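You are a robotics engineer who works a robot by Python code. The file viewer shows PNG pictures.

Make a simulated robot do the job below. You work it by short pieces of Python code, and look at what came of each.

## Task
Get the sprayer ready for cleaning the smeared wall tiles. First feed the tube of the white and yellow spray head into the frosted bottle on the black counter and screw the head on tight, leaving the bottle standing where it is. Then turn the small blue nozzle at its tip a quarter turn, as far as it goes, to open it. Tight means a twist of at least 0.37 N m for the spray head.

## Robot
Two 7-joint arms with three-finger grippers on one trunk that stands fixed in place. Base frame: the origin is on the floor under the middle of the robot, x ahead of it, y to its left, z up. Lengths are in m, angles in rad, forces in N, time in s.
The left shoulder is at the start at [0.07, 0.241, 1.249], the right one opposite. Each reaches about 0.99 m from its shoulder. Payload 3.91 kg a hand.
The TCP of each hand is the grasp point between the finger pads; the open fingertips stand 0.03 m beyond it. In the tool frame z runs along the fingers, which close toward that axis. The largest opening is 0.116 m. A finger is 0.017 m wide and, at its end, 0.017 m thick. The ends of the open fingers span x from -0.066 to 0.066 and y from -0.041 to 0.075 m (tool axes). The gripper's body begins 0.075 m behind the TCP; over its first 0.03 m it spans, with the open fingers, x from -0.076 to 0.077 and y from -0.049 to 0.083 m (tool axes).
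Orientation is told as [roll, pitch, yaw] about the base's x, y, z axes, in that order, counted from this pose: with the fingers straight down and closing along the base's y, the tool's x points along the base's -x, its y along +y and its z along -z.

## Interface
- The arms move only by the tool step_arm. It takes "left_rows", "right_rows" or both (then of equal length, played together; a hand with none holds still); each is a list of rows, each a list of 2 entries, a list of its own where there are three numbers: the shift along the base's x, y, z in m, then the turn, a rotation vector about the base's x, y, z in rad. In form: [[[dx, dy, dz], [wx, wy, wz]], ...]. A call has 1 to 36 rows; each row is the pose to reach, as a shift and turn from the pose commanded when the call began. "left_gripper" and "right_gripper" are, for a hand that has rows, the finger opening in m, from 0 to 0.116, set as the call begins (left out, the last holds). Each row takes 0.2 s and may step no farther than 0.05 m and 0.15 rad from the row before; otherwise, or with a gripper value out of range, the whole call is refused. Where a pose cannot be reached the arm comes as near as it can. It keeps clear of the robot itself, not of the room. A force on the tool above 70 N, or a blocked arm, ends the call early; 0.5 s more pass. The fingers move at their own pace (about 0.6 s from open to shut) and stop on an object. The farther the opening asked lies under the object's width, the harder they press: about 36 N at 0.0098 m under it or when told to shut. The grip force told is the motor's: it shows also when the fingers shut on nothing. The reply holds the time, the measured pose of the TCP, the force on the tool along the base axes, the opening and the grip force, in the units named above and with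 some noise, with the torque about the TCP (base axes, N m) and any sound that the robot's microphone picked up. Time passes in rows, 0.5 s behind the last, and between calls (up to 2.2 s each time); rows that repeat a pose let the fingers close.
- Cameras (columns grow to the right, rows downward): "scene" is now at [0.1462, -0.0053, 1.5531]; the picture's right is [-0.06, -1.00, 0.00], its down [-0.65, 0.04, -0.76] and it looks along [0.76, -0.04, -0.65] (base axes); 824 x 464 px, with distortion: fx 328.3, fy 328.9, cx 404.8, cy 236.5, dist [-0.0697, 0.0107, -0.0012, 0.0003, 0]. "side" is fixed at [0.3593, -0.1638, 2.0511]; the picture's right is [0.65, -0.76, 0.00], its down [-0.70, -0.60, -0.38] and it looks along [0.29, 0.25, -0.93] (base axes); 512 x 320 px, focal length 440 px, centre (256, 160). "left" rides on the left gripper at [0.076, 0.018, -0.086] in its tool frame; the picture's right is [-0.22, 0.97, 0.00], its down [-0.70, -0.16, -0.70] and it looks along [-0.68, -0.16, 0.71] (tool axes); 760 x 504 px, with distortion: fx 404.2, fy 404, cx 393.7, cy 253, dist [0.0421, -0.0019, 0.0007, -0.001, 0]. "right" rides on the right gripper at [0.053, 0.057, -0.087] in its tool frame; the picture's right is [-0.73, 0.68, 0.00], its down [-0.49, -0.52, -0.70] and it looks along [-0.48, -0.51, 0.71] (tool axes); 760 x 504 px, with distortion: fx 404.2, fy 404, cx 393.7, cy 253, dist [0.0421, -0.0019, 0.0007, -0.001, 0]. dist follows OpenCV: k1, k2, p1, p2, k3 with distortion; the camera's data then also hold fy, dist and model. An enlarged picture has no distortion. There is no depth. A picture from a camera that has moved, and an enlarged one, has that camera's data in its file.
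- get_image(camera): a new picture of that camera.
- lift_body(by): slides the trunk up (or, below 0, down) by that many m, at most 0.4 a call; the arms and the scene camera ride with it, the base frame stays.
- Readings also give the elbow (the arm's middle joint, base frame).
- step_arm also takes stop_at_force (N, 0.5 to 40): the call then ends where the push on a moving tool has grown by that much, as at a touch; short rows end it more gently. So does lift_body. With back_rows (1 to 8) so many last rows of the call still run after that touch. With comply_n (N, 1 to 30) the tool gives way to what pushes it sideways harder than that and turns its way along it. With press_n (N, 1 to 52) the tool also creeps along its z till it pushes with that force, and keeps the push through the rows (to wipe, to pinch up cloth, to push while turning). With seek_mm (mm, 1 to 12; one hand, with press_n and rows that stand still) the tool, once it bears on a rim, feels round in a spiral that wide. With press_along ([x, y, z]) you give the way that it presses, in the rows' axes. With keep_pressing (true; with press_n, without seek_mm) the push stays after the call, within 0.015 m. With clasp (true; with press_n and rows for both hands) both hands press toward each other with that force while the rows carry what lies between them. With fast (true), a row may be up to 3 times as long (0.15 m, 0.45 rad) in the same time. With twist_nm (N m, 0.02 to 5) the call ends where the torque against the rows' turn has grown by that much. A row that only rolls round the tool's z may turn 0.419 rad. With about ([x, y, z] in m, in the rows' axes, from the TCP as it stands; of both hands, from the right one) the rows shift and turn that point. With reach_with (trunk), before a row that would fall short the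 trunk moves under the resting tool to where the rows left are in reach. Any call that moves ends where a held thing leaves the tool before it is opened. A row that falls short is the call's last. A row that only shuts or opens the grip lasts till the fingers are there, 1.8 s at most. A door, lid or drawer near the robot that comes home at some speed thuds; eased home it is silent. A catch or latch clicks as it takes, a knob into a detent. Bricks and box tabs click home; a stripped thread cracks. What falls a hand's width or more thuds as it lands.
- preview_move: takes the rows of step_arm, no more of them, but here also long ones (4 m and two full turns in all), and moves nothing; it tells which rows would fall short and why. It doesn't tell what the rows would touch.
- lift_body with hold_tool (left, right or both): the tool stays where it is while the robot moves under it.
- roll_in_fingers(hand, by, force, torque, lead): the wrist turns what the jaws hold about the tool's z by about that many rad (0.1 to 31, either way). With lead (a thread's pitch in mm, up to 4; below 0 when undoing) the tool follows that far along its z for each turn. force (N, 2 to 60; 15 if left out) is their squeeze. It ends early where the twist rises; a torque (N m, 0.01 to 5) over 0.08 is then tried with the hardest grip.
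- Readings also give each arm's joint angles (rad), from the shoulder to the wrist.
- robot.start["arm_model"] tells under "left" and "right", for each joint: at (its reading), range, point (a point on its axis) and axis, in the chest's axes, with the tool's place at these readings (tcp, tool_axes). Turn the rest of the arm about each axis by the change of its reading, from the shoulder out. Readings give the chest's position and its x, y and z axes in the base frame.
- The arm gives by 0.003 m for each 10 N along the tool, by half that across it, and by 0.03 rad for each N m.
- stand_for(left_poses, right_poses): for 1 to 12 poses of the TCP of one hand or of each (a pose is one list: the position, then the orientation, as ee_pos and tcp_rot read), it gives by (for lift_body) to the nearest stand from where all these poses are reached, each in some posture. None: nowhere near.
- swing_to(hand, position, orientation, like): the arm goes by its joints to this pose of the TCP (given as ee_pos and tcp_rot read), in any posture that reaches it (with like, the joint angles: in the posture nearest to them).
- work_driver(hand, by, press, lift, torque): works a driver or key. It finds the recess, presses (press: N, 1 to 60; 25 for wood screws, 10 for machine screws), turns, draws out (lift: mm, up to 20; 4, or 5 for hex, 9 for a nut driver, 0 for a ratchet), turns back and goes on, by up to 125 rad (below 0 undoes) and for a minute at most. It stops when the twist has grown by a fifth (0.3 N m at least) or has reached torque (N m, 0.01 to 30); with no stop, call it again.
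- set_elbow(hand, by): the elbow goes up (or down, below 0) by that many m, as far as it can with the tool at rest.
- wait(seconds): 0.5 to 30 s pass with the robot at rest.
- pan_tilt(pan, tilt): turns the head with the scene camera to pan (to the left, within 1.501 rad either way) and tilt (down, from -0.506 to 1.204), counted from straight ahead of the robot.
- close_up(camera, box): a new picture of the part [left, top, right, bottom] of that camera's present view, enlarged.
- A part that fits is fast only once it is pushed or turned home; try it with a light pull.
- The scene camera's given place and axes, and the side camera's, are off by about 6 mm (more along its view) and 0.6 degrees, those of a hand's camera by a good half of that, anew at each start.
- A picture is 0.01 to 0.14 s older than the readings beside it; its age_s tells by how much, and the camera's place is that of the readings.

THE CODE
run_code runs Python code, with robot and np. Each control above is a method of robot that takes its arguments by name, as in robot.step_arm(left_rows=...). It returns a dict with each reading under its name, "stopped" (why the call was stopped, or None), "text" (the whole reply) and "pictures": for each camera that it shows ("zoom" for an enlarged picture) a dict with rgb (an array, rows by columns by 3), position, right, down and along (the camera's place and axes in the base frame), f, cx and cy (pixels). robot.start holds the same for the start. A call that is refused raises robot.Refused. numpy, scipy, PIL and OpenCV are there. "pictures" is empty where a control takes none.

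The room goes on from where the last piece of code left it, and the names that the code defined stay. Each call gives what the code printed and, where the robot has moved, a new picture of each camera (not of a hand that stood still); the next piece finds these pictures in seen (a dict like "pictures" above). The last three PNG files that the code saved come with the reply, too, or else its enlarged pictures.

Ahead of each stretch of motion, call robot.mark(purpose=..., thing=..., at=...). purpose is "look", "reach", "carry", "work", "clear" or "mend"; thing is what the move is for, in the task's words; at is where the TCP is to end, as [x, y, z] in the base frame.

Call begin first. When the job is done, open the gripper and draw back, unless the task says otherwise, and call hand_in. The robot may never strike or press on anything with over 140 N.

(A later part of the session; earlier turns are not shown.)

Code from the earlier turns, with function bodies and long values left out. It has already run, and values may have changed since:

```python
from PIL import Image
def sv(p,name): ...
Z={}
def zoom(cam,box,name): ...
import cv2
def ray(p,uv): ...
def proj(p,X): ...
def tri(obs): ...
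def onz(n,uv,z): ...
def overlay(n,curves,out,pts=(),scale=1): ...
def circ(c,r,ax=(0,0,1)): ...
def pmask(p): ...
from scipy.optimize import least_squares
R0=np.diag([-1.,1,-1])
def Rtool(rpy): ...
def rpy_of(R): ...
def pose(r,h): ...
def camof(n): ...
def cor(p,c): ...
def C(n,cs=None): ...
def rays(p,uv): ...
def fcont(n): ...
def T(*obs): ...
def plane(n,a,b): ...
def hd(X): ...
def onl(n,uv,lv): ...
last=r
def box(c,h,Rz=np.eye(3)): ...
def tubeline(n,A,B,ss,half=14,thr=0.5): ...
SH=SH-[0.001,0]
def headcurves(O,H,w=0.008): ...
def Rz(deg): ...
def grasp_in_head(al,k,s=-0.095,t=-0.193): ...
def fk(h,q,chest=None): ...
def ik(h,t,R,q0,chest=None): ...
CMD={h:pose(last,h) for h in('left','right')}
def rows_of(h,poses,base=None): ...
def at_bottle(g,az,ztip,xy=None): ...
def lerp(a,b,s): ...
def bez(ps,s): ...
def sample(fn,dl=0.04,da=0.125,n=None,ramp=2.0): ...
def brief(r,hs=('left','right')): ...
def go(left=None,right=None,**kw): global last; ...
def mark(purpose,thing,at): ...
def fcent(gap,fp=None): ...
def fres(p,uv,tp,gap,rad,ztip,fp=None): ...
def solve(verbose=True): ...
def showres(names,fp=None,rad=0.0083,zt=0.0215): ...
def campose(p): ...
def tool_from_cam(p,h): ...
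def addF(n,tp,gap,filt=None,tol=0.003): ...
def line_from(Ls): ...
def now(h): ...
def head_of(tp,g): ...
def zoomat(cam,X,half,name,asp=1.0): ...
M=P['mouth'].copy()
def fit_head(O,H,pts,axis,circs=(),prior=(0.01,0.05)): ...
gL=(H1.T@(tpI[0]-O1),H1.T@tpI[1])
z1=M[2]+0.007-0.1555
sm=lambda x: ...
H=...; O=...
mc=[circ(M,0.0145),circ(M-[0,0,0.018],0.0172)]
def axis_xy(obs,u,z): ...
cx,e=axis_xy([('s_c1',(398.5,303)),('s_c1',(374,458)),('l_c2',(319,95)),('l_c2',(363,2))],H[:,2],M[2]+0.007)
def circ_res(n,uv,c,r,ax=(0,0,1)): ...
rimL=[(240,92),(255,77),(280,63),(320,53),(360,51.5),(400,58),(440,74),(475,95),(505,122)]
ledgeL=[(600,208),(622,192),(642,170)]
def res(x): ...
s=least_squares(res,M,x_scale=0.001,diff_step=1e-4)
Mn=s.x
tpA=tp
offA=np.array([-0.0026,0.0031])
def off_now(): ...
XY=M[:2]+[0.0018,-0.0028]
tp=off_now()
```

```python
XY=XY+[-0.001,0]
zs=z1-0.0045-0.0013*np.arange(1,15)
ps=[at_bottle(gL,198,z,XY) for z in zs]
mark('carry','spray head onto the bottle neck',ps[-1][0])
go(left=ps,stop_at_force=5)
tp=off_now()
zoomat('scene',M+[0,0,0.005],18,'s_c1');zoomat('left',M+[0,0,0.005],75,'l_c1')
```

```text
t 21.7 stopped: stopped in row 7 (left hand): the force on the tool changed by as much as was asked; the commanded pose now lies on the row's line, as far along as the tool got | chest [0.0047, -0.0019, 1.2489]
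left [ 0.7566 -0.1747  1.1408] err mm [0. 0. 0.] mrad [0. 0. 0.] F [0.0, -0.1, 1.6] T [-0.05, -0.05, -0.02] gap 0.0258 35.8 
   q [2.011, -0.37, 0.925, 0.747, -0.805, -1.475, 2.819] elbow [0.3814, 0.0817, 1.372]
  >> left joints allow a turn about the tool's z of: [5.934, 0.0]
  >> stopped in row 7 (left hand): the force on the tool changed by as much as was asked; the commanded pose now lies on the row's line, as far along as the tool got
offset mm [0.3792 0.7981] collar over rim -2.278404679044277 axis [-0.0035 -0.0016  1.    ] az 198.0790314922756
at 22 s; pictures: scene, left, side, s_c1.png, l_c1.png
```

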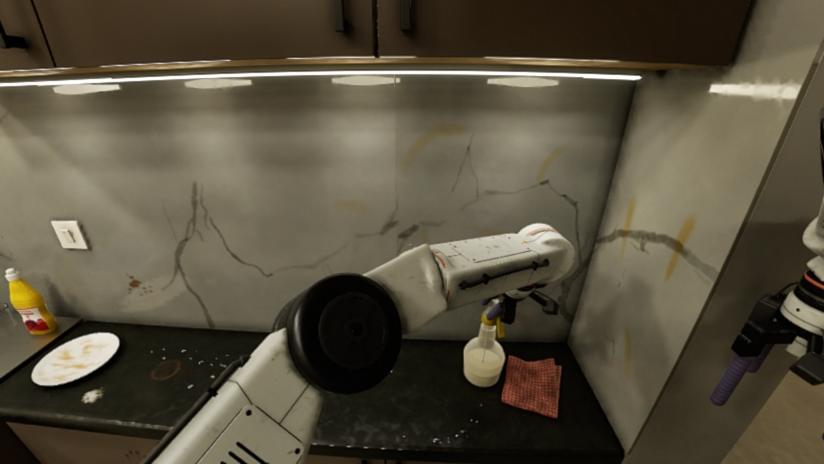

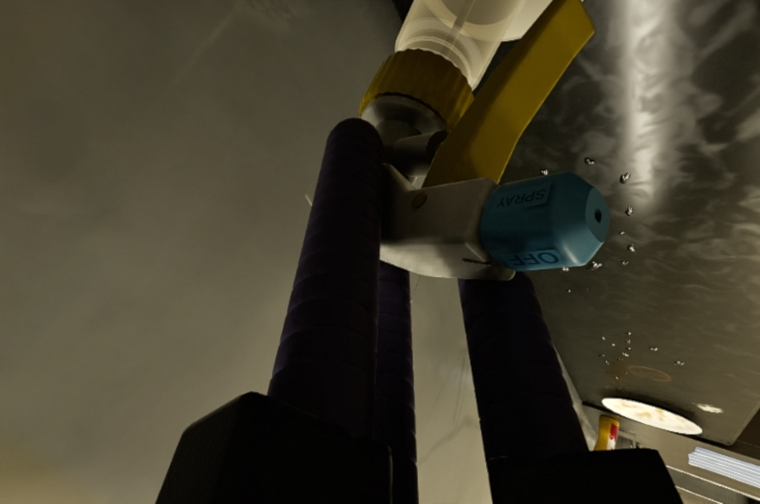

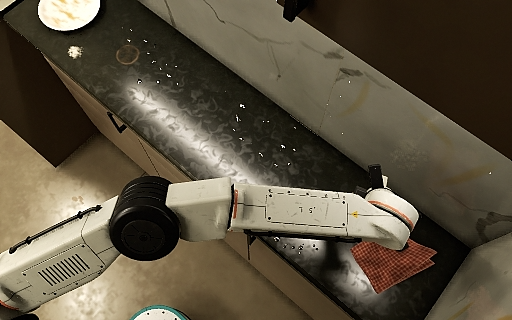

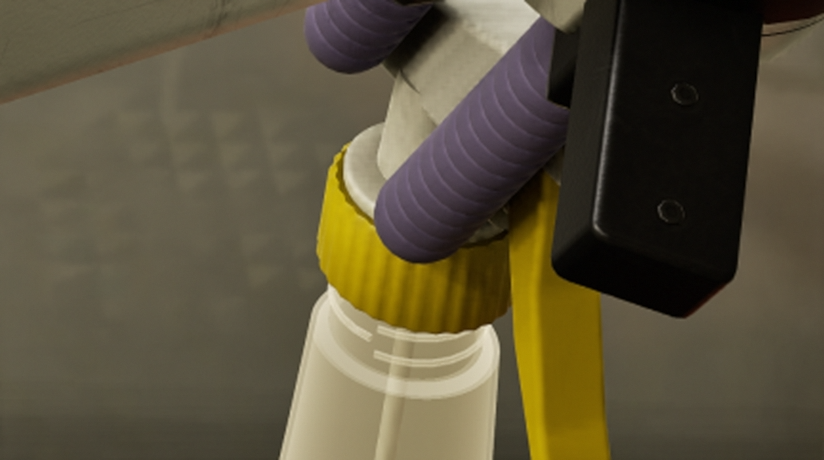

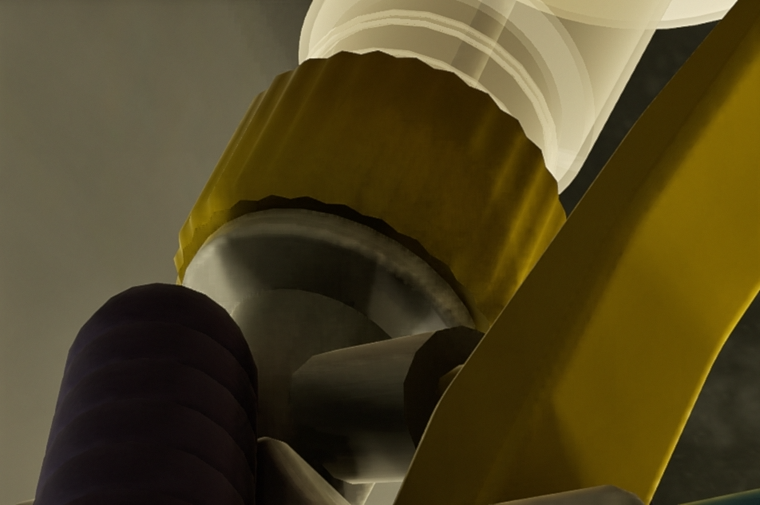

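```python
t,R=tp;O,H=head_of(tp,gL)
zoomat('scene',M+[0,0,0.035],22,'s_c2')
p=C('s_c2')
def fincurves(p,tp,gap):
    t,R=tp;cs=[]
    for c in fcent(gap):
        X=t+R@(c+[0,0,0.0211]);v=X-p['position'];cs.append(circ(X,0.0083,v));sd=np.cross(v,R[:,2]);sd*=0.0083/np.linalg.norm(sd)
        cs+=[np.array([X+k*sd,X+k*sd-0.06*R[:,2]]) for k in(1,-1)]
    return cs
overlay(p,fincurves(p,tp,0.0258)+headcurves(O,H),'o1.png',scale=1.7)
print(gL[0])
```

```text
[ 0.0171 -0.0056  0.2176]
at 22 s; pictures: s_c2.png, o1.png
```

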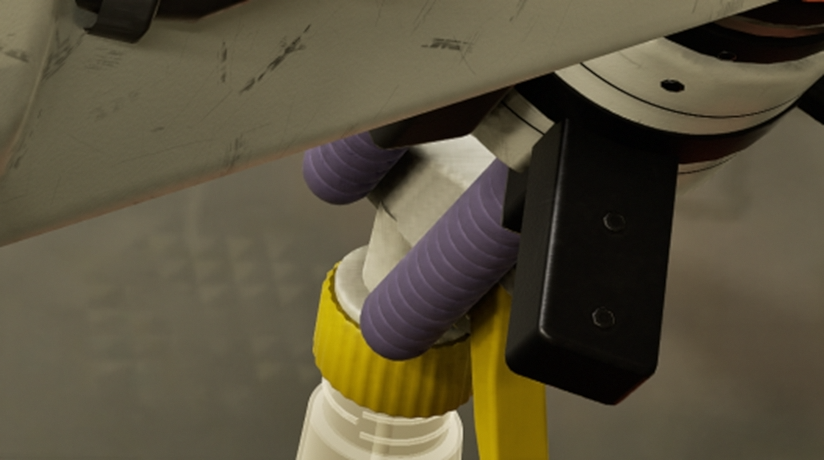

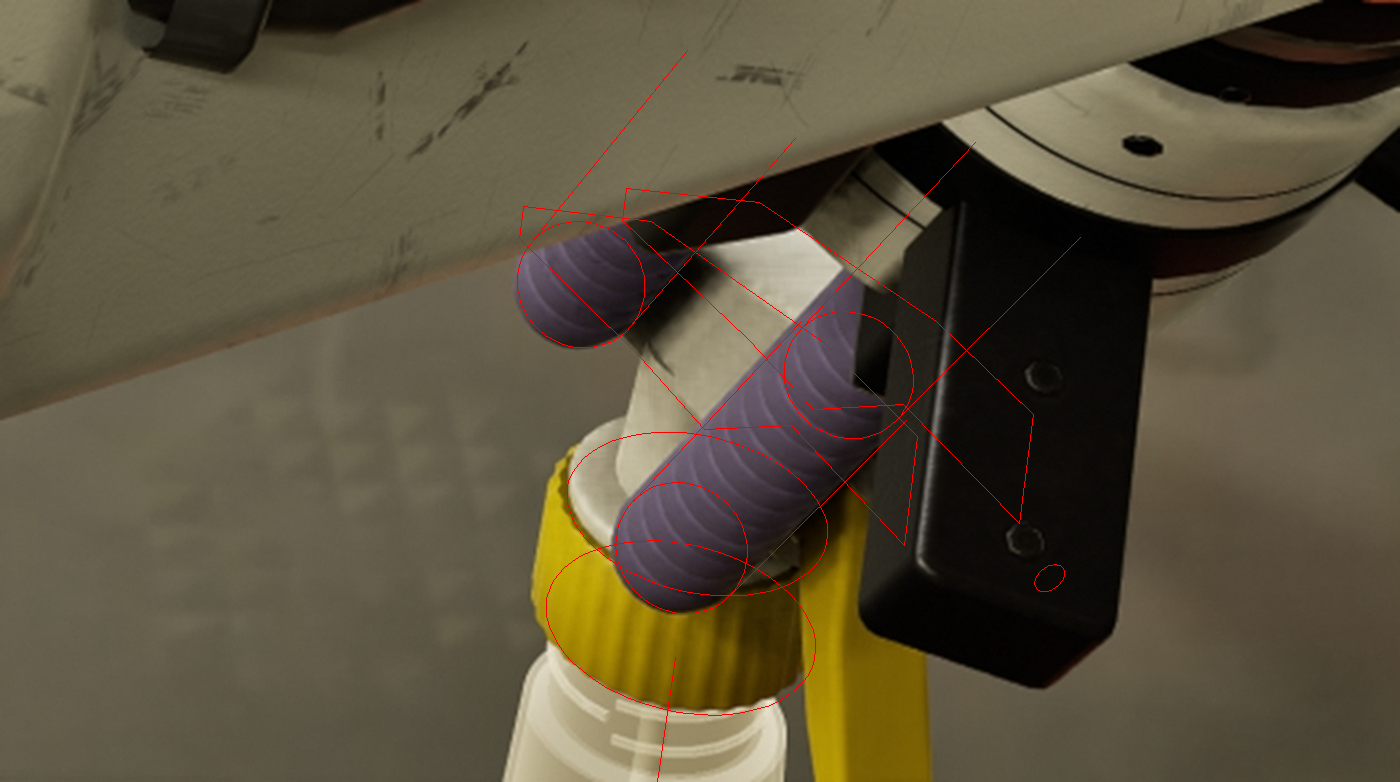

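```python
zoomat('scene',M+[0,0,-0.045],32,'s_c3')
im=np.asarray(Z['s_c3']['rgb']).astype(float)[:,250:570];im=np.clip((im-110)*2.4,0,255).astype(np.uint8)
Image.fromarray(im).resize((640,920),Image.LANCZOS).save('o1.png')
print(proj(C('s_c3'),np.array([O+H[:,2]*k for k in(0,0.05,0.1,0.14)])))
```

```text
[[381.2616 469.0279]
 [395.7726 368.5718]
 [411.0553 262.7732]
 [423.8794 173.995 ]]
at 22 s; pictures: s_c3.png, o1.png
```

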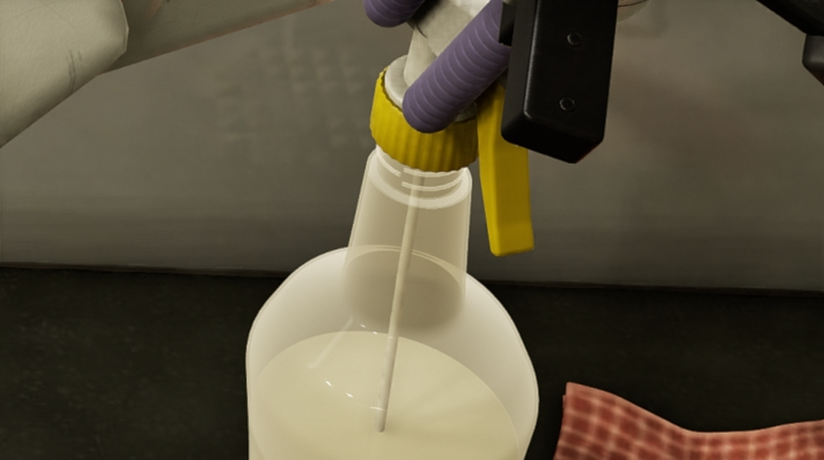

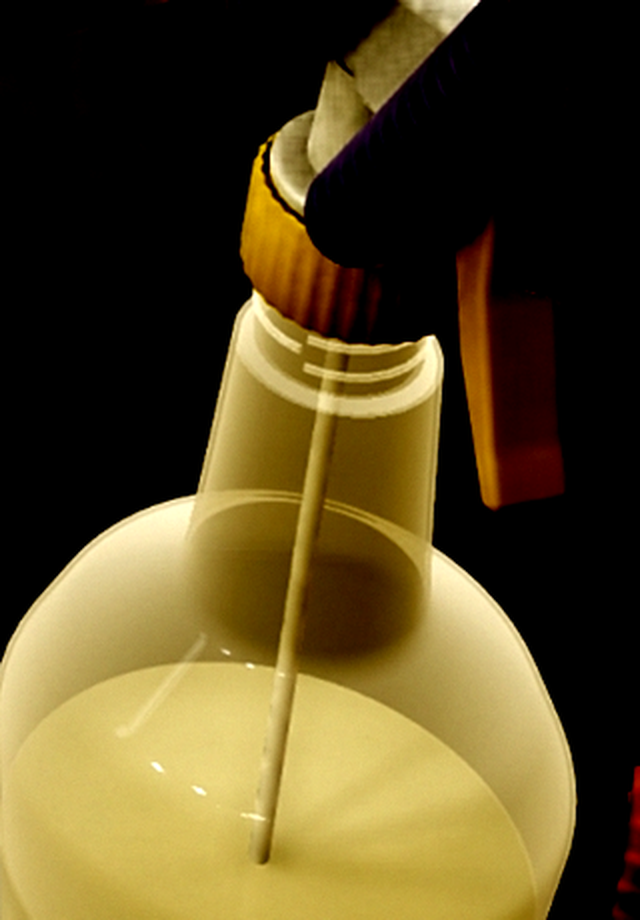

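```python
gL=(gL[0]+[0.0015,0.0008,0],gL[1])
zc0=head_of(tp,gL)[0][2]
CMD['left']=at_bottle(gL,198,zc0)
ps=sample(lambda s:at_bottle(gL,198-94*s,zc0-0.001*s),da=0.085);print(len(ps))
mark('work','screw the spray head onto the bottle',ps[-1][0])
go(left=ps,press_n=5,press_along=[0,0,-1],twist_nm=0.25)
tp=off_now()
zoomat('scene',M+[0,0,0.005],18,'s_c1');zoomat('left',M+[0,0,0.005],75,'l_c1');zoomat('scene',M+[0,0,-0.045],55,'s_c3')
```

```text
22
t 26.6 stopped: None | chest [0.0053, -0.0011, 1.2491]
left [ 0.7752 -0.1536  1.1308] err mm [0. 0. 0.] mrad [0. 0. 0.] F [-1.1, -1.2, 2.8] T [0.06, 0.28, 0.04] gap 0.0258 36.6 
   q [1.737, -0.017, 1.443, 0.738, -0.663, -1.365, 0.796] elbow [0.4343, 0.2081, 1.3046]
  >> left joints allow a turn about the tool's z of: [3.84, -2.443]
offset mm [-0.1734  0.6   ] collar over rim -11.206303493824343 axis [0.0005 0.0059 1.    ] az 104.1321508578386
at 27 s; pictures: scene, left, side, s_c1.png, l_c1.png, s_c3.png
```

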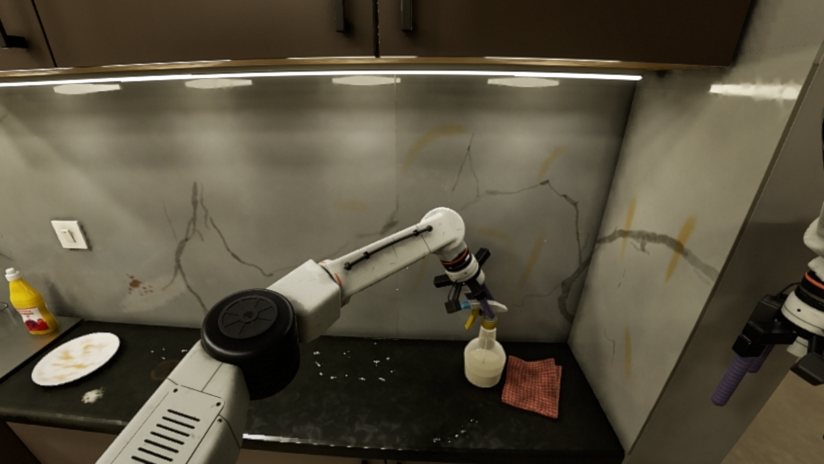

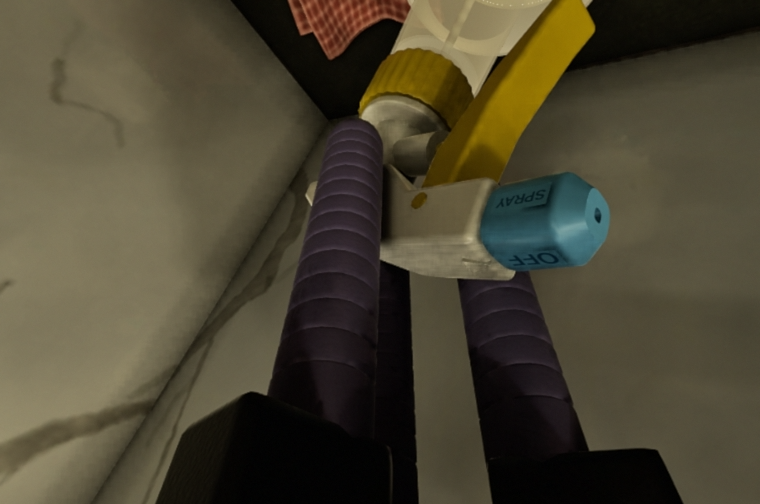

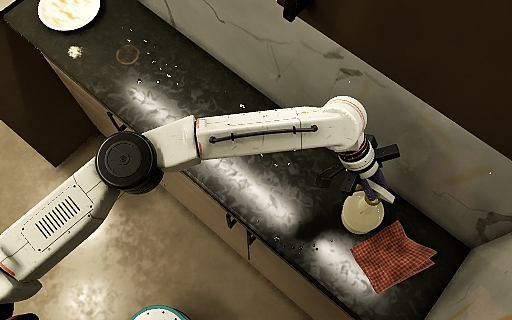

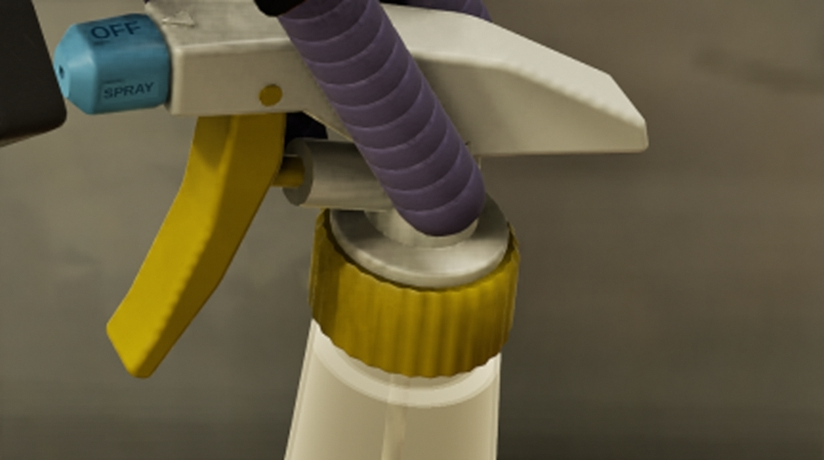

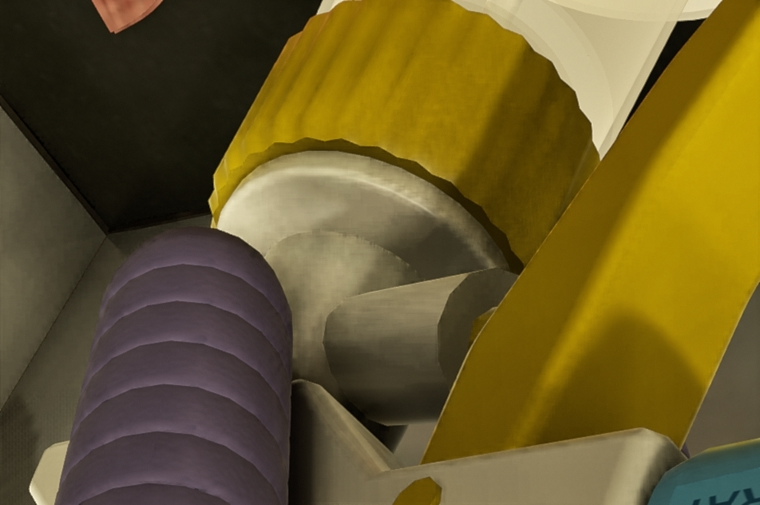

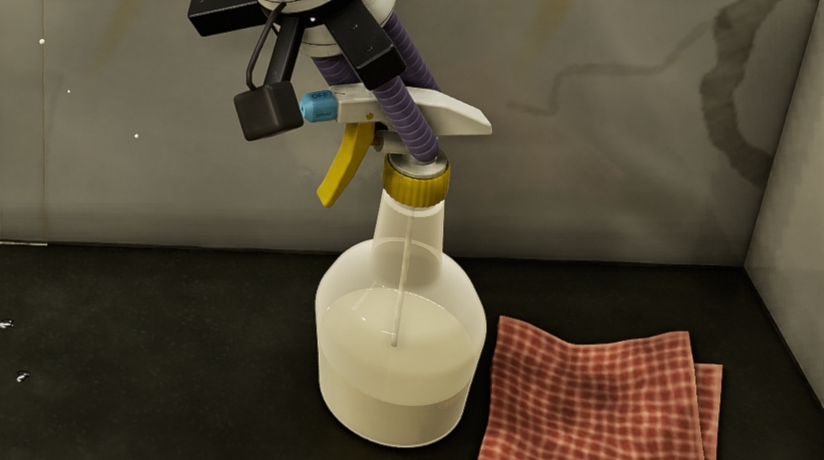

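```python
zoom('left',[300,0,660,290],'l_c3')
a=np.asarray(Z['l_c2']['rgb']).astype(float)[60:260,150:400]*1.8;b=np.asarray(Z['l_c3']['rgb']).astype(float)[60:260,150:400]
Image.fromarray(np.clip(np.hstack([a,b]),0,255).astype(np.uint8)).resize((1500,600),Image.LANCZOS).save('o1.png')
B=np.array([0.7763,-0.1733])
prof=[(1.0612,0.0172),(1.008,0.0210),(1.000,0.032),(0.990,0.042),(0.978,0.049),(0.965,0.052),(0.94,0.050),(0.906,0.0465)]
cs=[circ([*B,z],r_) for z,r_ in prof]
zoomat('scene',[*B,0.98],36,'s_b2');zoomat('side',[*B,0.98],26,'d_b2')
overlay(C('s_b2'),cs,'o2.png',scale=1.8);overlay(C('d_b2'),cs,'o3.png',scale=2)
Image.open('o1.png').save('o4.png')
```

```text
at 27 s; pictures: o2.png, o3.png, o4.png
```

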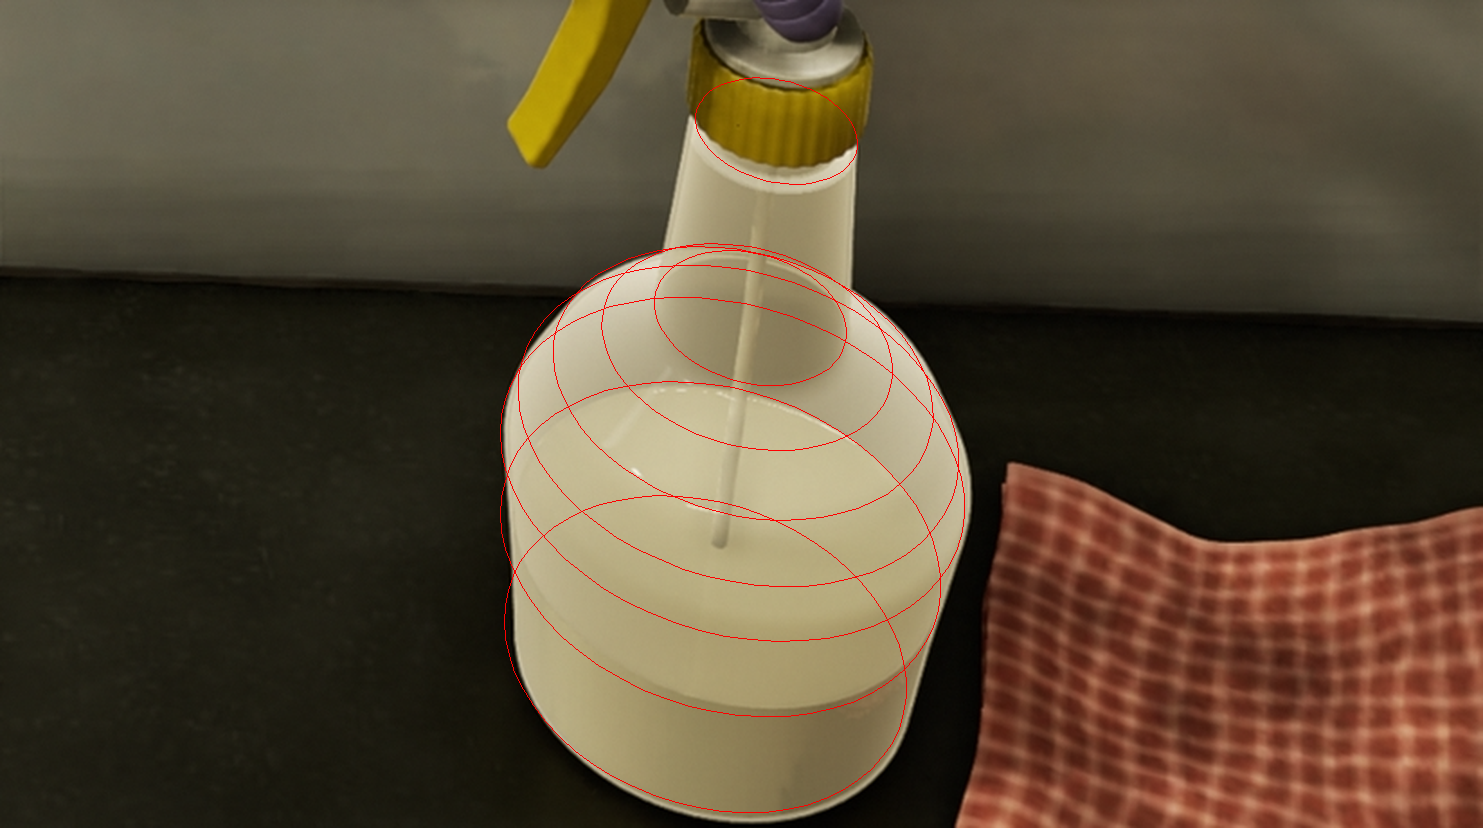

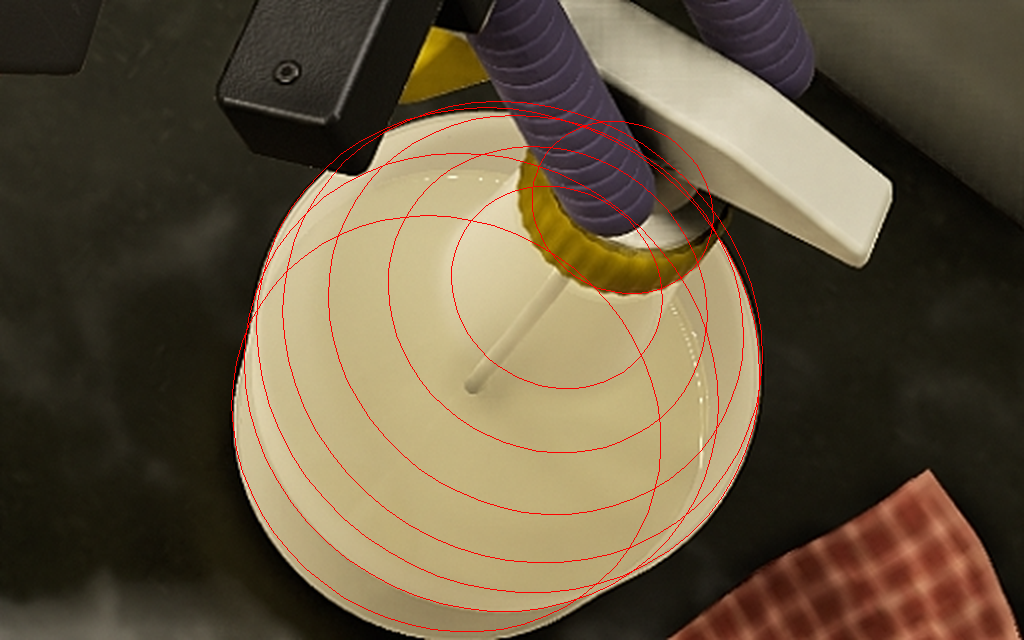

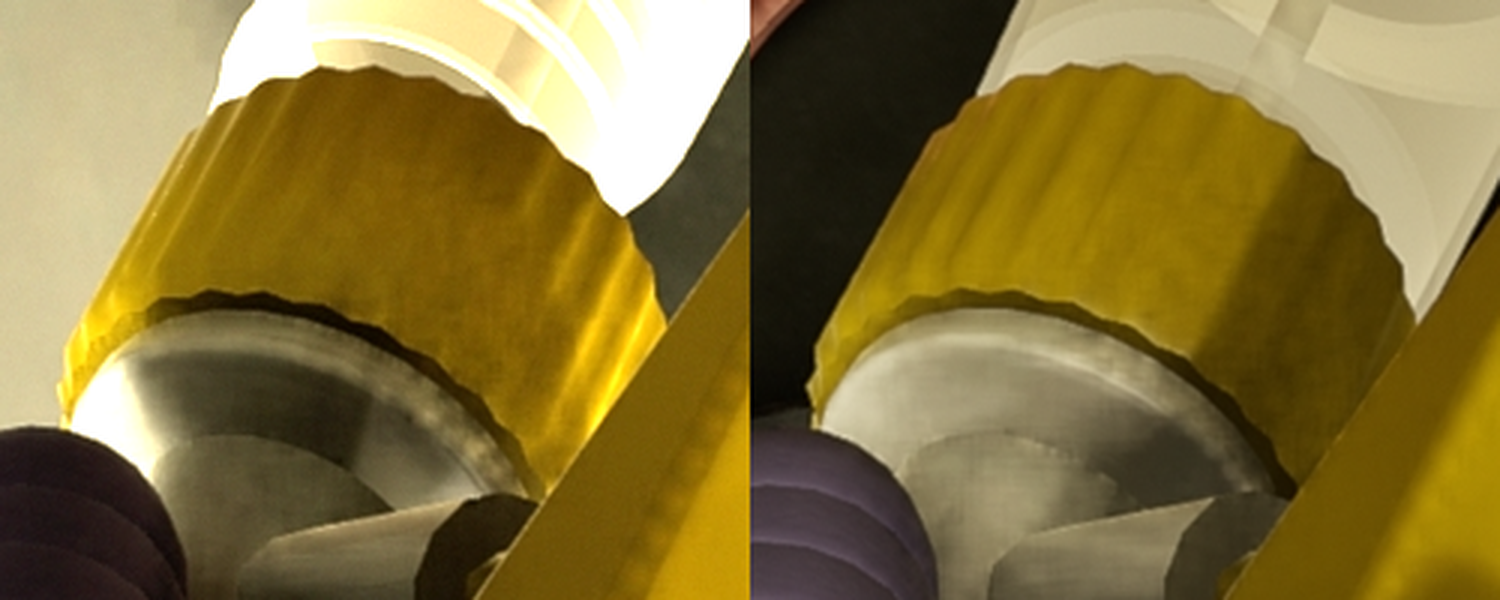

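```python
ZK=np.array([0.9035,0.907,0.935,0.958,0.966,0.974,0.984,0.994,1.002,1.010,1.0612])
RK=np.array([0.043,0.0455,0.049,0.0515,0.052,0.050,0.045,0.038,0.030,0.021,0.0172])
def bsil(n,thr=135):
    g=np.asarray(Z[n]['rgb']).astype(np.float32)[...,:2].mean(2);m=(cv2.GaussianBlur(g,(0,0),0.7)>thr).astype(np.uint8)
    m=cv2.morphologyEx(m,cv2.MORPH_OPEN,np.ones((3,3),np.uint8))
    cs,_=cv2.findContours(m,cv2.RETR_EXTERNAL,cv2.CHAIN_APPROX_NONE);uv=max(cs,key=cv2.contourArea)[:,0].astype(float);h,w=m.shape
    return uv[(uv[:,1]<h-2)&(uv[:,1]>1)][::5]
def sil_res(n,uv,Bxy,RK_):
    o,d=rays(C(n),uv);zz=np.linspace(ZK[0],ZK[-1],320);rr=np.interp(zz,ZK,RK_)
    X=o[:2]+d[:,None,:2]*((zz-o[2])[None]/d[:,2:3])[...,None];return (np.linalg.norm(X-Bxy,axis=2)-rr).min(1)
us=bsil('s_b2');us=us[us[:,1]>85];ud=bsil('d_b2',120);ud=ud[~((ud[:,1]<92)|((ud[:,0]>255)&(ud[:,1]<140)))]
us=us[np.abs(sil_res('s_b2',us,B,RK))<0.005];ud=ud[np.abs(sil_res('d_b2',ud,B,RK))<0.005]
s=least_squares(lambda x:np.r_[sil_res('s_b2',us,x[:2],x[2:]),sil_res('d_b2',ud,x[:2],x[2:]),(x[2:]-RK)*0.3],np.r_[B,RK],x_scale=0.001,loss='soft_l1',f_scale=0.0005)
print(s.x,np.median(np.abs(s.fun)),len(us),len(ud));B=s.x[:2].copy();RK=s.x[2:].copy()
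cs=[circ([*B,z],r_) for z,r_ in zip(ZK,RK)]
overlay(C('s_b2'),cs,'o2.png',scale=1.6)
zz=np.linspace(ZK[0],ZK[-1],640);rr=np.interp(zz,ZK,RK)
def bdist(X):
    X=np.atleast_2d(X);rho=np.linalg.norm(X[:,:2],axis=1);d=np.sqrt((rho[:,None]-rr)**2+(X[:,2:3]-zz)**2).min(1)
    return np.where((rho<np.interp(X[:,2],ZK,RK))&(X[:,2]<ZK[-1]),-d,d)
def hold_pose(th,hx,z,low):
    a=np.radians(th);zt=np.array([-np.cos(a),0,-np.sin(a)]);dn=np.array([np.sin(a),0,-np.cos(a)])
    return np.array([hx,0,z]),np.stack([dn,np.cross(zt,dn),zt],1)@Rz(-low)
def fdist(hp,gap):
    t,R=hp;zs=np.linspace(-0.055,0.0211,40);return np.array([bdist(t+(c+np.outer(zs,[0,0,1]))@R.T).min()-0.0085 for c in fcent(gap)])
def hand_pts(h,gap):
    pts=[]
    for z in np.arange(-0.075,-0.23,-0.006): pts.append(circ([0,0,z],0.036 if z>-0.17 else 0.055))
    g=np.array(np.meshgrid(*[np.linspace(-1,1,4)]*3)).reshape(3,-1).T
    for a,c in zip((90,210,330),fcent(gap)):
        pts.append((g*[0.012,0.011,0.016]+[gap/2+0.0105,0,-0.069])@Rz(a).T);pts.append((g*[0.027,0.011,0.009]+[0.057,0,-0.093])@Rz(a).T)
        for z in np.arange(-0.055,0.026,0.008): pts.append(circ(c+[0,0,z],0.0085)[::6])
        pts.append([c+[0,0,0.03]])
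    pts.append((g*[0.02,0.016,0.02]+[0.082,0,-0.094])@Rz(13 if h=='left' else 47).T)
    return np.vstack(pts)
SW=np.array([(0.055,0.155),(0.059,0.156),(0.053,0.175),(0.047,0.192),(0.076,0.215),(0.076,0.232),(0.046,0.171),(0.037,0.188),(0.018,0.155)])+[0,0.9055]
for th in(34,38,41,44):
  for z3 in(0.917,0.922):
    def res(x):
        hp=hold_pose(th,x[0],x[1],90);d=fdist(hp,x[2]);tip=hp[0]+hp[1]@(fcent(x[2])[0]+[0,0,0.0211]);return [d[0],d[1],tip[2]-z3]
    x=least_squares(res,[0.03,0.98,0.106],x_scale=0.001,diff_step=1e-4).x;hp=hold_pose(th,x[0],x[1],90)
    X=hand_pts('left',x[2])@hp[1].T+hp[0];rho=np.linalg.norm(X[:,:2],axis=1)
    print(th,z3,x,'upper tip',hp[0]+hp[1]@(fcent(x[2])[1]+[0,0,0.0211]),'sweep clr',np.sqrt((rho[:,None]-SW[:,0])**2+(X[:,2:3]-SW[:,1])**2).min().round(4),'open',fdist(hp,0.116),(hp[0]+hp[1]@(fcent(0.116)[0]+[0,0,0.0211]))[2].round(4))
```

```text
[ 0.7733 -0.1735  0.043   0.0451  0.0474  0.0506  0.0515  0.051   0.0466  0.0403  0.03    0.0223  0.0155] 0.00026290348112804895 178 95
34 0.917 [0.0385 0.9784 0.1026] upper tip [ 0.0043 -0.0518  0.9914] sweep clr 0.0244 open [0.0042 0.0063 0.0063] 0.9115
34 0.922 [0.0401 0.9817 0.0985] upper tip [ 0.0064 -0.05    0.9938] sweep clr 0.0246 open [0.0055 0.0081 0.0081] 0.9148
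38 0.917 [0.0334 0.9783 0.1057] upper tip [-0.0022 -0.0531  0.9895] sweep clr 0.0143 open [0.0035 0.0049 0.0049] 0.9129
38 0.922 [0.035  0.9818 0.1018] upper tip [ 0.     -0.0515  0.9922] sweep clr 0.0139 open [0.0048 0.0067 0.0067] 0.9164
41 0.917 [0.0296 0.9778 0.1075] upper tip [-0.0068 -0.0539  0.9875] sweep clr 0.0082 open [0.003  0.0042 0.0042] 0.9138
41 0.922 [0.0312 0.9815 0.1039] upper tip [-0.0046 -0.0524  0.9904] sweep clr 0.0064 open [0.0043 0.0058 0.0058] 0.9174
44 0.917 [0.026  0.9769 0.1086] upper tip [-0.011  -0.0544  0.9848] sweep clr 0.0025 open [0.0028 0.0036 0.0036] 0.9144
44 0.922 [0.0274 0.9808 0.1058] upper tip [-0.0091 -0.0532  0.9882] sweep clr 0.0023 open [0.0038 0.005  0.005 ] 0.9183
at 27 s; pictures: o2.png
```

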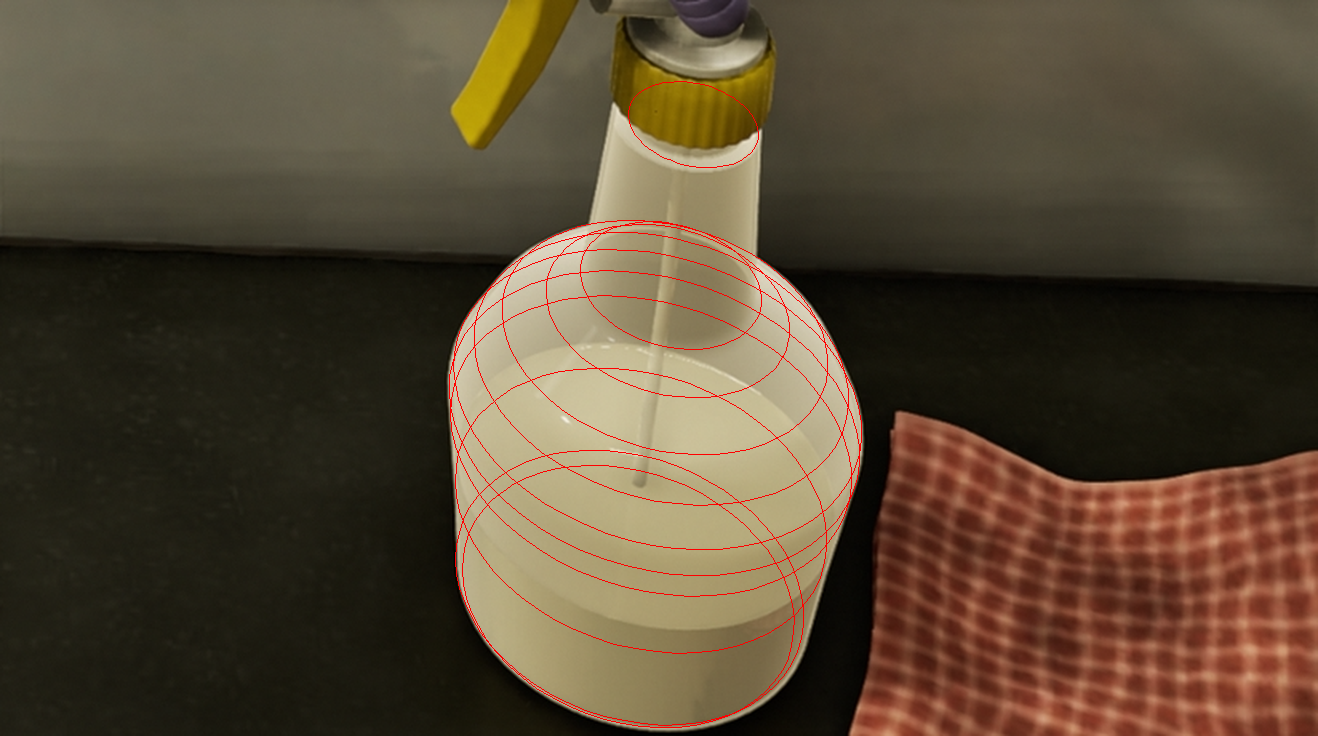

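```python
from scipy.spatial import cKDTree
from matplotlib.path import Path as MP
```

```text
Traceback (most recent call last):
  File "code42", line 3, in <module>
    from matplotlib.path import Path as MP
ModuleNotFoundError: No module named 'matplotlib'
at 27 s; pictures: none, as the robot has not moved
```

```python
from scipy.spatial import cKDTree
def polyfill(poly,w):
    poly=np.array(poly,np.float32);g=np.array(np.meshgrid(np.arange(-0.045,0.08,0.0015),np.arange(0.15,0.24,0.0015))).reshape(2,-1).T
    g=g[[cv2.pointPolygonTest(poly,(float(a),float(b)),True)>=-0.0004 for a,b in g]]
    return np.vstack([np.c_[g[:,0],np.full(len(g),l_),g[:,1]] for l_ in(-w,-w/2,0,w/2,w)])
HP=np.vstack([polyfill(SH,0.008),polyfill([(0.057,0.215),(0.075,0.215),(0.075,0.232),(0.057,0.232)],0.008),polyfill([(0.0585,0.157),(0.055,0.155),(0.037,0.188),(0.033,0.213),(0.045,0.215),(0.046,0.192)],0.007)]+[circ([0,0,z],0.018) for z in np.arange(0.155,0.18,0.003)]+[circ([0,0,z],0.009) for z in np.arange(0.18,0.2,0.003)])
BP=np.vstack([circ([0,0,z],np.interp(z,ZK,RK)) for z in np.arange(0.904,1.062,0.002)])
def clear(h,ps,gap,O,H,B):
    tr=cKDTree(HP@H.T+O);tb=cKDTree(BP+[*B,0]);hp=hand_pts(h,gap);out=[]
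    for t,R in ps:
        X=hp@R.T+t;dw=np.sqrt(np.maximum(0.555-X[:,0],0)**2+np.maximum(X[:,1]+0.44,0)**2).min()
        out.append([tr.query(X)[0].min(),tb.query(X)[0].min(),X[:,2].min()-0.9025,0.893-X[:,0].max(),dw])
    return np.array(out)
tp=now('left');O,H=head_of(tp,gL);az=np.degrees(np.arctan2(H[1,0],H[0,0]));print(O,az)
def hold_at(B,psi=120,back=0):
    t,R=hold_pose(38,0.0345,0.9805,90);R=Rz(psi)@R;return Rz(psi)@t+[*B,0]-back*R[:,2],R
def top_grasp(k,u=0.218):
    return grasp_in_head(0,k,s=0.002,t=-u)
CMD['left']=tp;HL=hold_at(B,back=0.02)
c1=(tp[0]-0.10*tp[1][:,2]+0.03*H[:,0],tp[1]);c2=(HL[0]-0.17*HL[1][:,2]+[0,0,-0.03],HL[1])
fl=lambda s:bez([tp,c1,c2,HL],s)
psl=sample(fl,dl=0.025);print(len(psl));print(np.c_[[p[0] for p in psl],clear('left',psl,0.116,O,H,B)])
CMD['right']=now('right');cr=CMD['right']
for k in range(6):
    g=top_grasp(k);T_=at_bottle(g,az,O[2]+0.062,B);yaw=np.degrees(rpy_of(T_[1])[2])%360
    if yaw>250: continue
    q=np.array(last['right_joint angles'])
    for s in np.linspace(0,1,8): q,e=ik('right',cr[0]+(T_[0]-cr[0])*s,Rz(yaw*s)@R0,q)
    print(k,round(yaw),q.round(2),round(e,4),fk('right',q)[2][3].round(2))
```

```text
[ 0.776  -0.1744  0.9125] 104.1321508578386
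14
[[ 0.7748 -0.1485  1.1354  0.0234  0.0557  0.1771  0.0624  0.2322]
 [ 0.771  -0.1368  1.1451  0.0245  0.069   0.1864  0.0656  0.2444]
 [ 0.7629 -0.117   1.1545  0.03    0.0882  0.1943  0.0718  0.2663]
 [ 0.7518 -0.0965  1.154   0.0296  0.1011  0.191   0.0792  0.2911]
 [ 0.7407 -0.0804  1.1432  0.0216  0.0986  0.177   0.0863  0.309 ]
 [ 0.7317 -0.0704  1.1266  0.0168  0.0917  0.1575  0.0917  0.3137]
 [ 0.725  -0.0657  1.1056  0.0169  0.0837  0.1337  0.0953  0.3138]
 [ 0.7214 -0.0666  1.0824  0.0275  0.0758  0.1085  0.0966  0.3092]
 [ 0.7213 -0.0728  1.0598  0.0274  0.0672  0.0845  0.0953  0.3005]
 [ 0.7245 -0.0832  1.039   0.0295  0.0588  0.0628  0.0913  0.2885]
 [ 0.7304 -0.0968  1.0209  0.0332  0.0458  0.0442  0.085   0.2739]
 [ 0.7385 -0.1127  1.0055  0.0344  0.0273  0.0286  0.0768  0.2576]
 [ 0.7448 -0.1241  0.9968  0.0308  0.0171  0.0198  0.0705  0.2461]
 [ 0.7481 -0.13    0.9928  0.0281  0.0131  0.0158  0.0671  0.2402]]
1 224 [ 2.1   0.15  0.7   0.76 -0.09 -1.83 -3.  ] 0.0001 [ 0.4  -0.28  1.41]
2 164 [ 2.24 -0.1   0.02  0.85  0.55 -1.67 -2.28] 0.0 [ 0.38 -0.21  1.45]
3 104 [ 2.19 -0.19 -0.2   0.76  0.81 -1.74 -1.28] 0.0 [ 0.39 -0.18  1.43]
4 44 [ 2.21 -0.27 -0.37  0.85  0.99 -1.73 -0.32] 0.0 [ 0.38 -0.15  1.44]
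at 27 s; pictures: none, as the robot has not moved
```

```python
gR=top_grasp(2);TR=at_bottle(gR,az,O[2]+0.062,B)
yaw0=np.degrees(rpy_of(cr[1])[2]);yaw1=np.degrees(rpy_of(TR[1])[2])%360
def bezp(ps,s):
    ps=[np.array(p,float) for p in ps]
    while len(ps)>1: ps=[a+(b-a)*s for a,b in zip(ps[:-1],ps[1:])]
    return ps[0]
fr=lambda s:(bezp([cr[0],[0.44,-0.27,1.25],[0.60,-0.18,1.26],TR[0]+[-0.02,0,0.04],TR[0]],s),lerp(cr,TR,s)[1])
psr=sample(fr,da=0.135);n=len(psr);psl=sample(fl,dl=0.025,n=n);print(n)
cl=clear('right',psr,0.06,O,H,B)
mut=[cKDTree(hand_pts('left',0.116)@a[1].T+a[0]).query(hand_pts('right',0.08)@b[1].T+b[0])[0].min() for a,b in zip(psl,psr)]
print(np.c_[[p[0] for p in psr],cl,mut])
print(robot.preview_move(left_rows=rows_of('left',psl),right_rows=rows_of('right',psr))['text'])
```

```text
24
[[ 0.4449 -0.4671  1.238   0.4027  0.4216  0.3054  0.3682  0.0302  0.3559]
 [ 0.446  -0.443   1.2395  0.3898  0.4104  0.3069  0.3648  0.0268  0.3451]
 [ 0.4508 -0.4092  1.2417  0.3627  0.385   0.309   0.3578  0.0243  0.3284]
 [ 0.4589 -0.3782  1.2436  0.3372  0.3588  0.3109  0.349   0.0421  0.2992]
 [ 0.4699 -0.35    1.2452  0.3133  0.3343  0.3126  0.3387  0.0685  0.2699]
 [ 0.4834 -0.3243  1.2465  0.2894  0.3111  0.3139  0.3245  0.0809  0.2418]
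 [ 0.4991 -0.3011  1.2474  0.2655  0.2891  0.3148  0.3095  0.0867  0.2151]
 [ 0.5166 -0.2804  1.2479  0.2428  0.269   0.3153  0.2941  0.0843  0.19  ]
 [ 0.5356 -0.2619  1.248   0.2211  0.2505  0.3154  0.2787  0.0945  0.1649]
 [ 0.5556 -0.2456  1.2475  0.1993  0.2332  0.3149  0.2635  0.1098  0.1416]
 [ 0.5764 -0.2313  1.2465  0.1782  0.2177  0.3139  0.2488  0.1247  0.1215]
 [ 0.5976 -0.219   1.245   0.1584  0.2039  0.3124  0.2348  0.1391  0.1061]
 [ 0.6189 -0.2085  1.2429  0.1398  0.1912  0.3103  0.2187  0.1508  0.0961]
 [ 0.64   -0.1997  1.2402  0.1224  0.1801  0.3076  0.1935  0.152   0.0917]
 [ 0.6604 -0.1924  1.237   0.1065  0.1666  0.3044  0.1657  0.1531  0.0906]
 [ 0.68   -0.1866  1.2332  0.0922  0.1524  0.3006  0.14    0.1544  0.0916]
 [ 0.6984 -0.182   1.2288  0.0793  0.1412  0.2963  0.1166  0.156   0.0945]
 [ 0.7153 -0.1786  1.2239  0.0655  0.1328  0.2914  0.096   0.1583  0.098 ]
 [ 0.7305 -0.1761  1.2185  0.056   0.1265  0.286   0.0787  0.1613  0.1008]
 [ 0.7435 -0.1744  1.2127  0.049   0.1207  0.2801  0.0647  0.1626  0.102 ]
 [ 0.7542 -0.1735  1.2063  0.0405  0.1144  0.2738  0.0546  0.1635  0.1015]
 [ 0.7623 -0.173   1.1996  0.0333  0.1083  0.2671  0.046   0.1656  0.099 ]
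 [ 0.7661 -0.1729  1.1949  0.0291  0.1041  0.2624  0.0424  0.1677  0.0961]
 [ 0.7674 -0.1729  1.1925  0.0271  0.102   0.26    0.0414  0.169   0.0944]]
right hand would fall short: row 5, 6, 7, 8 (row 5: the arm would meet the robot's body; short by 0.011 m and 0.035 rad; another posture of the arm reaches the last pose; with reach_with the robot looks for a place from which the rows are in reach)
at 27 s; pictures: scene, side
```

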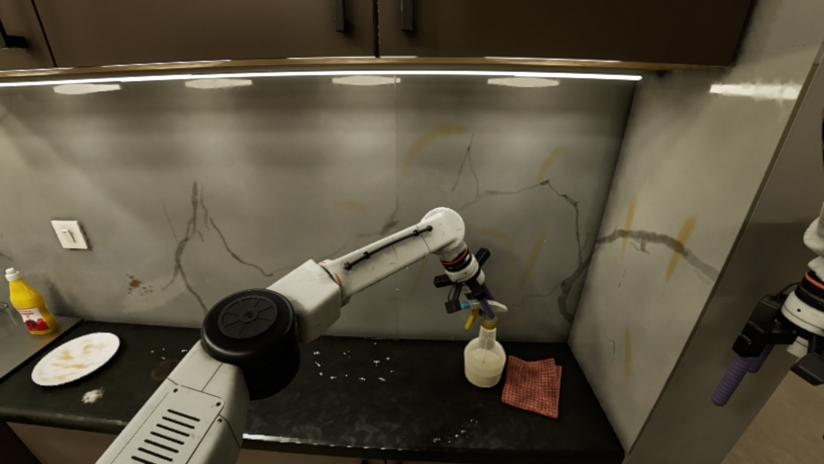

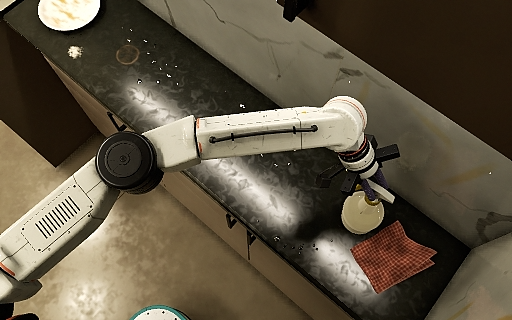

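```python
for cps in ([[0.44,-0.30,1.17],[0.62,-0.25,1.20]],[[0.44,-0.31,1.22],[0.62,-0.30,1.24]],[[0.44,-0.30,1.12],[0.62,-0.25,1.18]],[[0.44,-0.31,1.19],[0.62,-0.30,1.22]]):
    fr=lambda s:(bezp([cr[0],*cps,TR[0]+[-0.02,-0.01,0.04],TR[0]],s),lerp(cr,TR,s)[1])
    psr=sample(fr,da=0.135);cl=clear('right',psr,0.06,O,H,B)
    print(cps,len(psr),cl.min(0),robot.preview_move(right_rows=rows_of('right',psr))['text'])
```

```text
[[0.44, -0.3, 1.17], [0.62, -0.25, 1.2]] 24 [0.0271 0.102  0.26   0.0414 0.0208] every row is in reach
[[0.44, -0.31, 1.22], [0.62, -0.3, 1.24]] 24 [0.0271 0.102  0.26   0.0414 0.0194] every row is in reach
[[0.44, -0.3, 1.12], [0.62, -0.25, 1.18]] 24 [0.0271 0.102  0.2403 0.0414 0.0208] every row is in reach
[[0.44, -0.31, 1.19], [0.62, -0.3, 1.22]] 24 [0.0271 0.102  0.26   0.0414 0.0194] every row is in reach
at 27 s; pictures: scene, side
```

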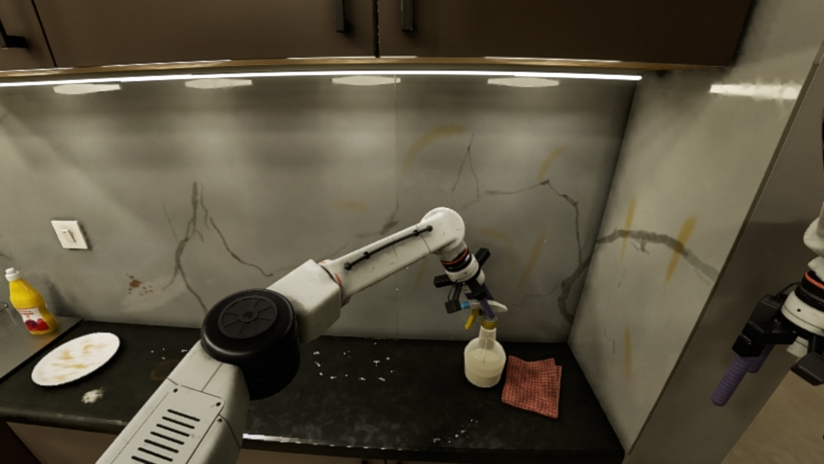

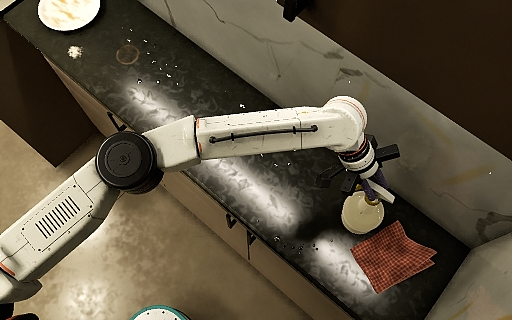

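```python
print(axis_xy([('s_tr',(697,0)),('s_tr',(418,458)),('right0',(510,57)),('right0',(735,500))],np.array([0,0,1.]),1.2))
print(axis_xy([('s_tr',(708,0)),('s_tr',(425,458)),('right0',(498,57)),('right0',(702,500))],np.array([0,0,1.]),1.2))
cps=[[0.42,-0.30,1.17],[0.62,-0.25,1.20]]
fr=lambda s:(bezp([cr[0],*cps,TR[0]+[-0.02,-0.01,0.04],TR[0]],s),lerp(cr,TR,s)[1])
psr=sample(fr,da=0.135);psl=sample(fl,dl=0.025,n=len(psr));cl=clear('right',psr,0.06,O,H,B)
mut=[cKDTree(hand_pts('left',0.116)@a[1].T+a[0]).query(hand_pts('right',0.08)@b[1].T+b[0])[0].min() for a,b in zip(psl,psr)]
print(cl.min(0),min(mut),robot.preview_move(left_rows=rows_of('left',psl),right_rows=rows_of('right',psr))['text'])
```

```text
(array([ 0.5613, -0.4525]), array([-0.3313,  0.5946,  3.5737, -3.7852]))
(array([ 0.5628, -0.4615]), array([-0.1856,  0.3991,  3.1643, -3.3406]))
[0.0271 0.102  0.26   0.0414 0.0259] 0.09152283551417531 every row is in reach
at 27 s; pictures: scene, side
```

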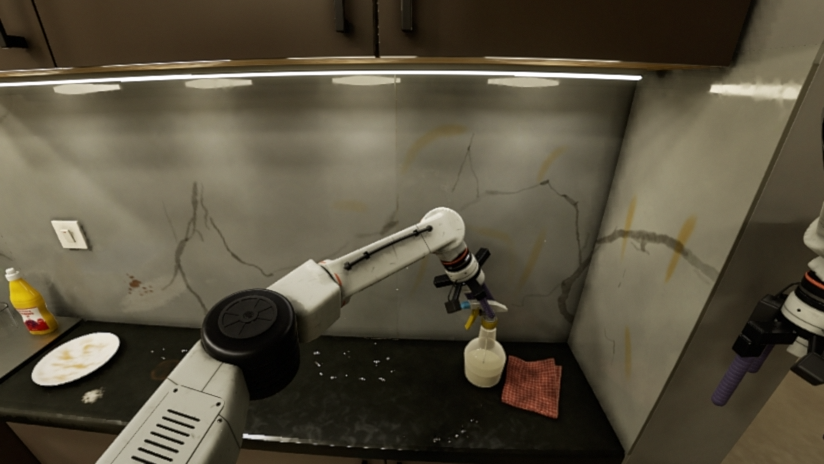

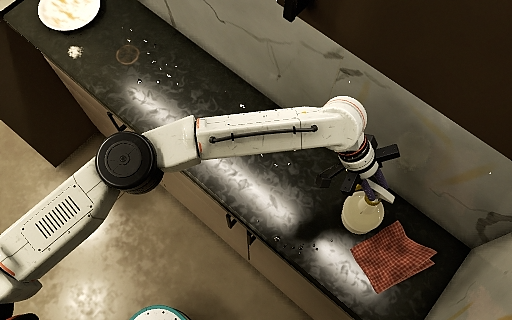

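```python
mark('clear','white and yellow spray head',CMD['left'][0])
go(left=[CMD['left']],left_gripper=0.116)
tp2=now('left');print(1000*(tp2[0]-tp[0]))
zoomat('scene',M+[0,0,-0.045],55,'s_c3');overlay(C('s_c3'),headcurves(O,H)+[circ([*B,z],r_) for z,r_ in zip(ZK[[1,4]],RK[[1,4]])],'o1.png',scale=1.6)
```

```text
t 27.5 stopped: None | chest [0.0069, -0.0003, 1.2477]
left [ 0.7757 -0.1544  1.1273] err mm [-0.5 -0.5 -2.6] mrad [ 5. -0. -1.] F [-0.4, 0.7, 0.3] T [0.03, 0.04, 0.02] gap 0.1163 0.1 
   q [1.735, -0.021, 1.442, 0.731, -0.663, -1.365, 0.789] elbow [0.4353, 0.2022, 1.3042]
  >> left_mean force: [-0.21, -0.13, 0.77]
  >> right_mean force: [0.29, -0.12, 0.04]
  >> left joints allow a turn about the tool's z of: [3.84, -2.443]
[-0.7406  0.2777 -1.6543]
at 28 s; pictures: scene, left, side, s_c3.png, o1.png
```

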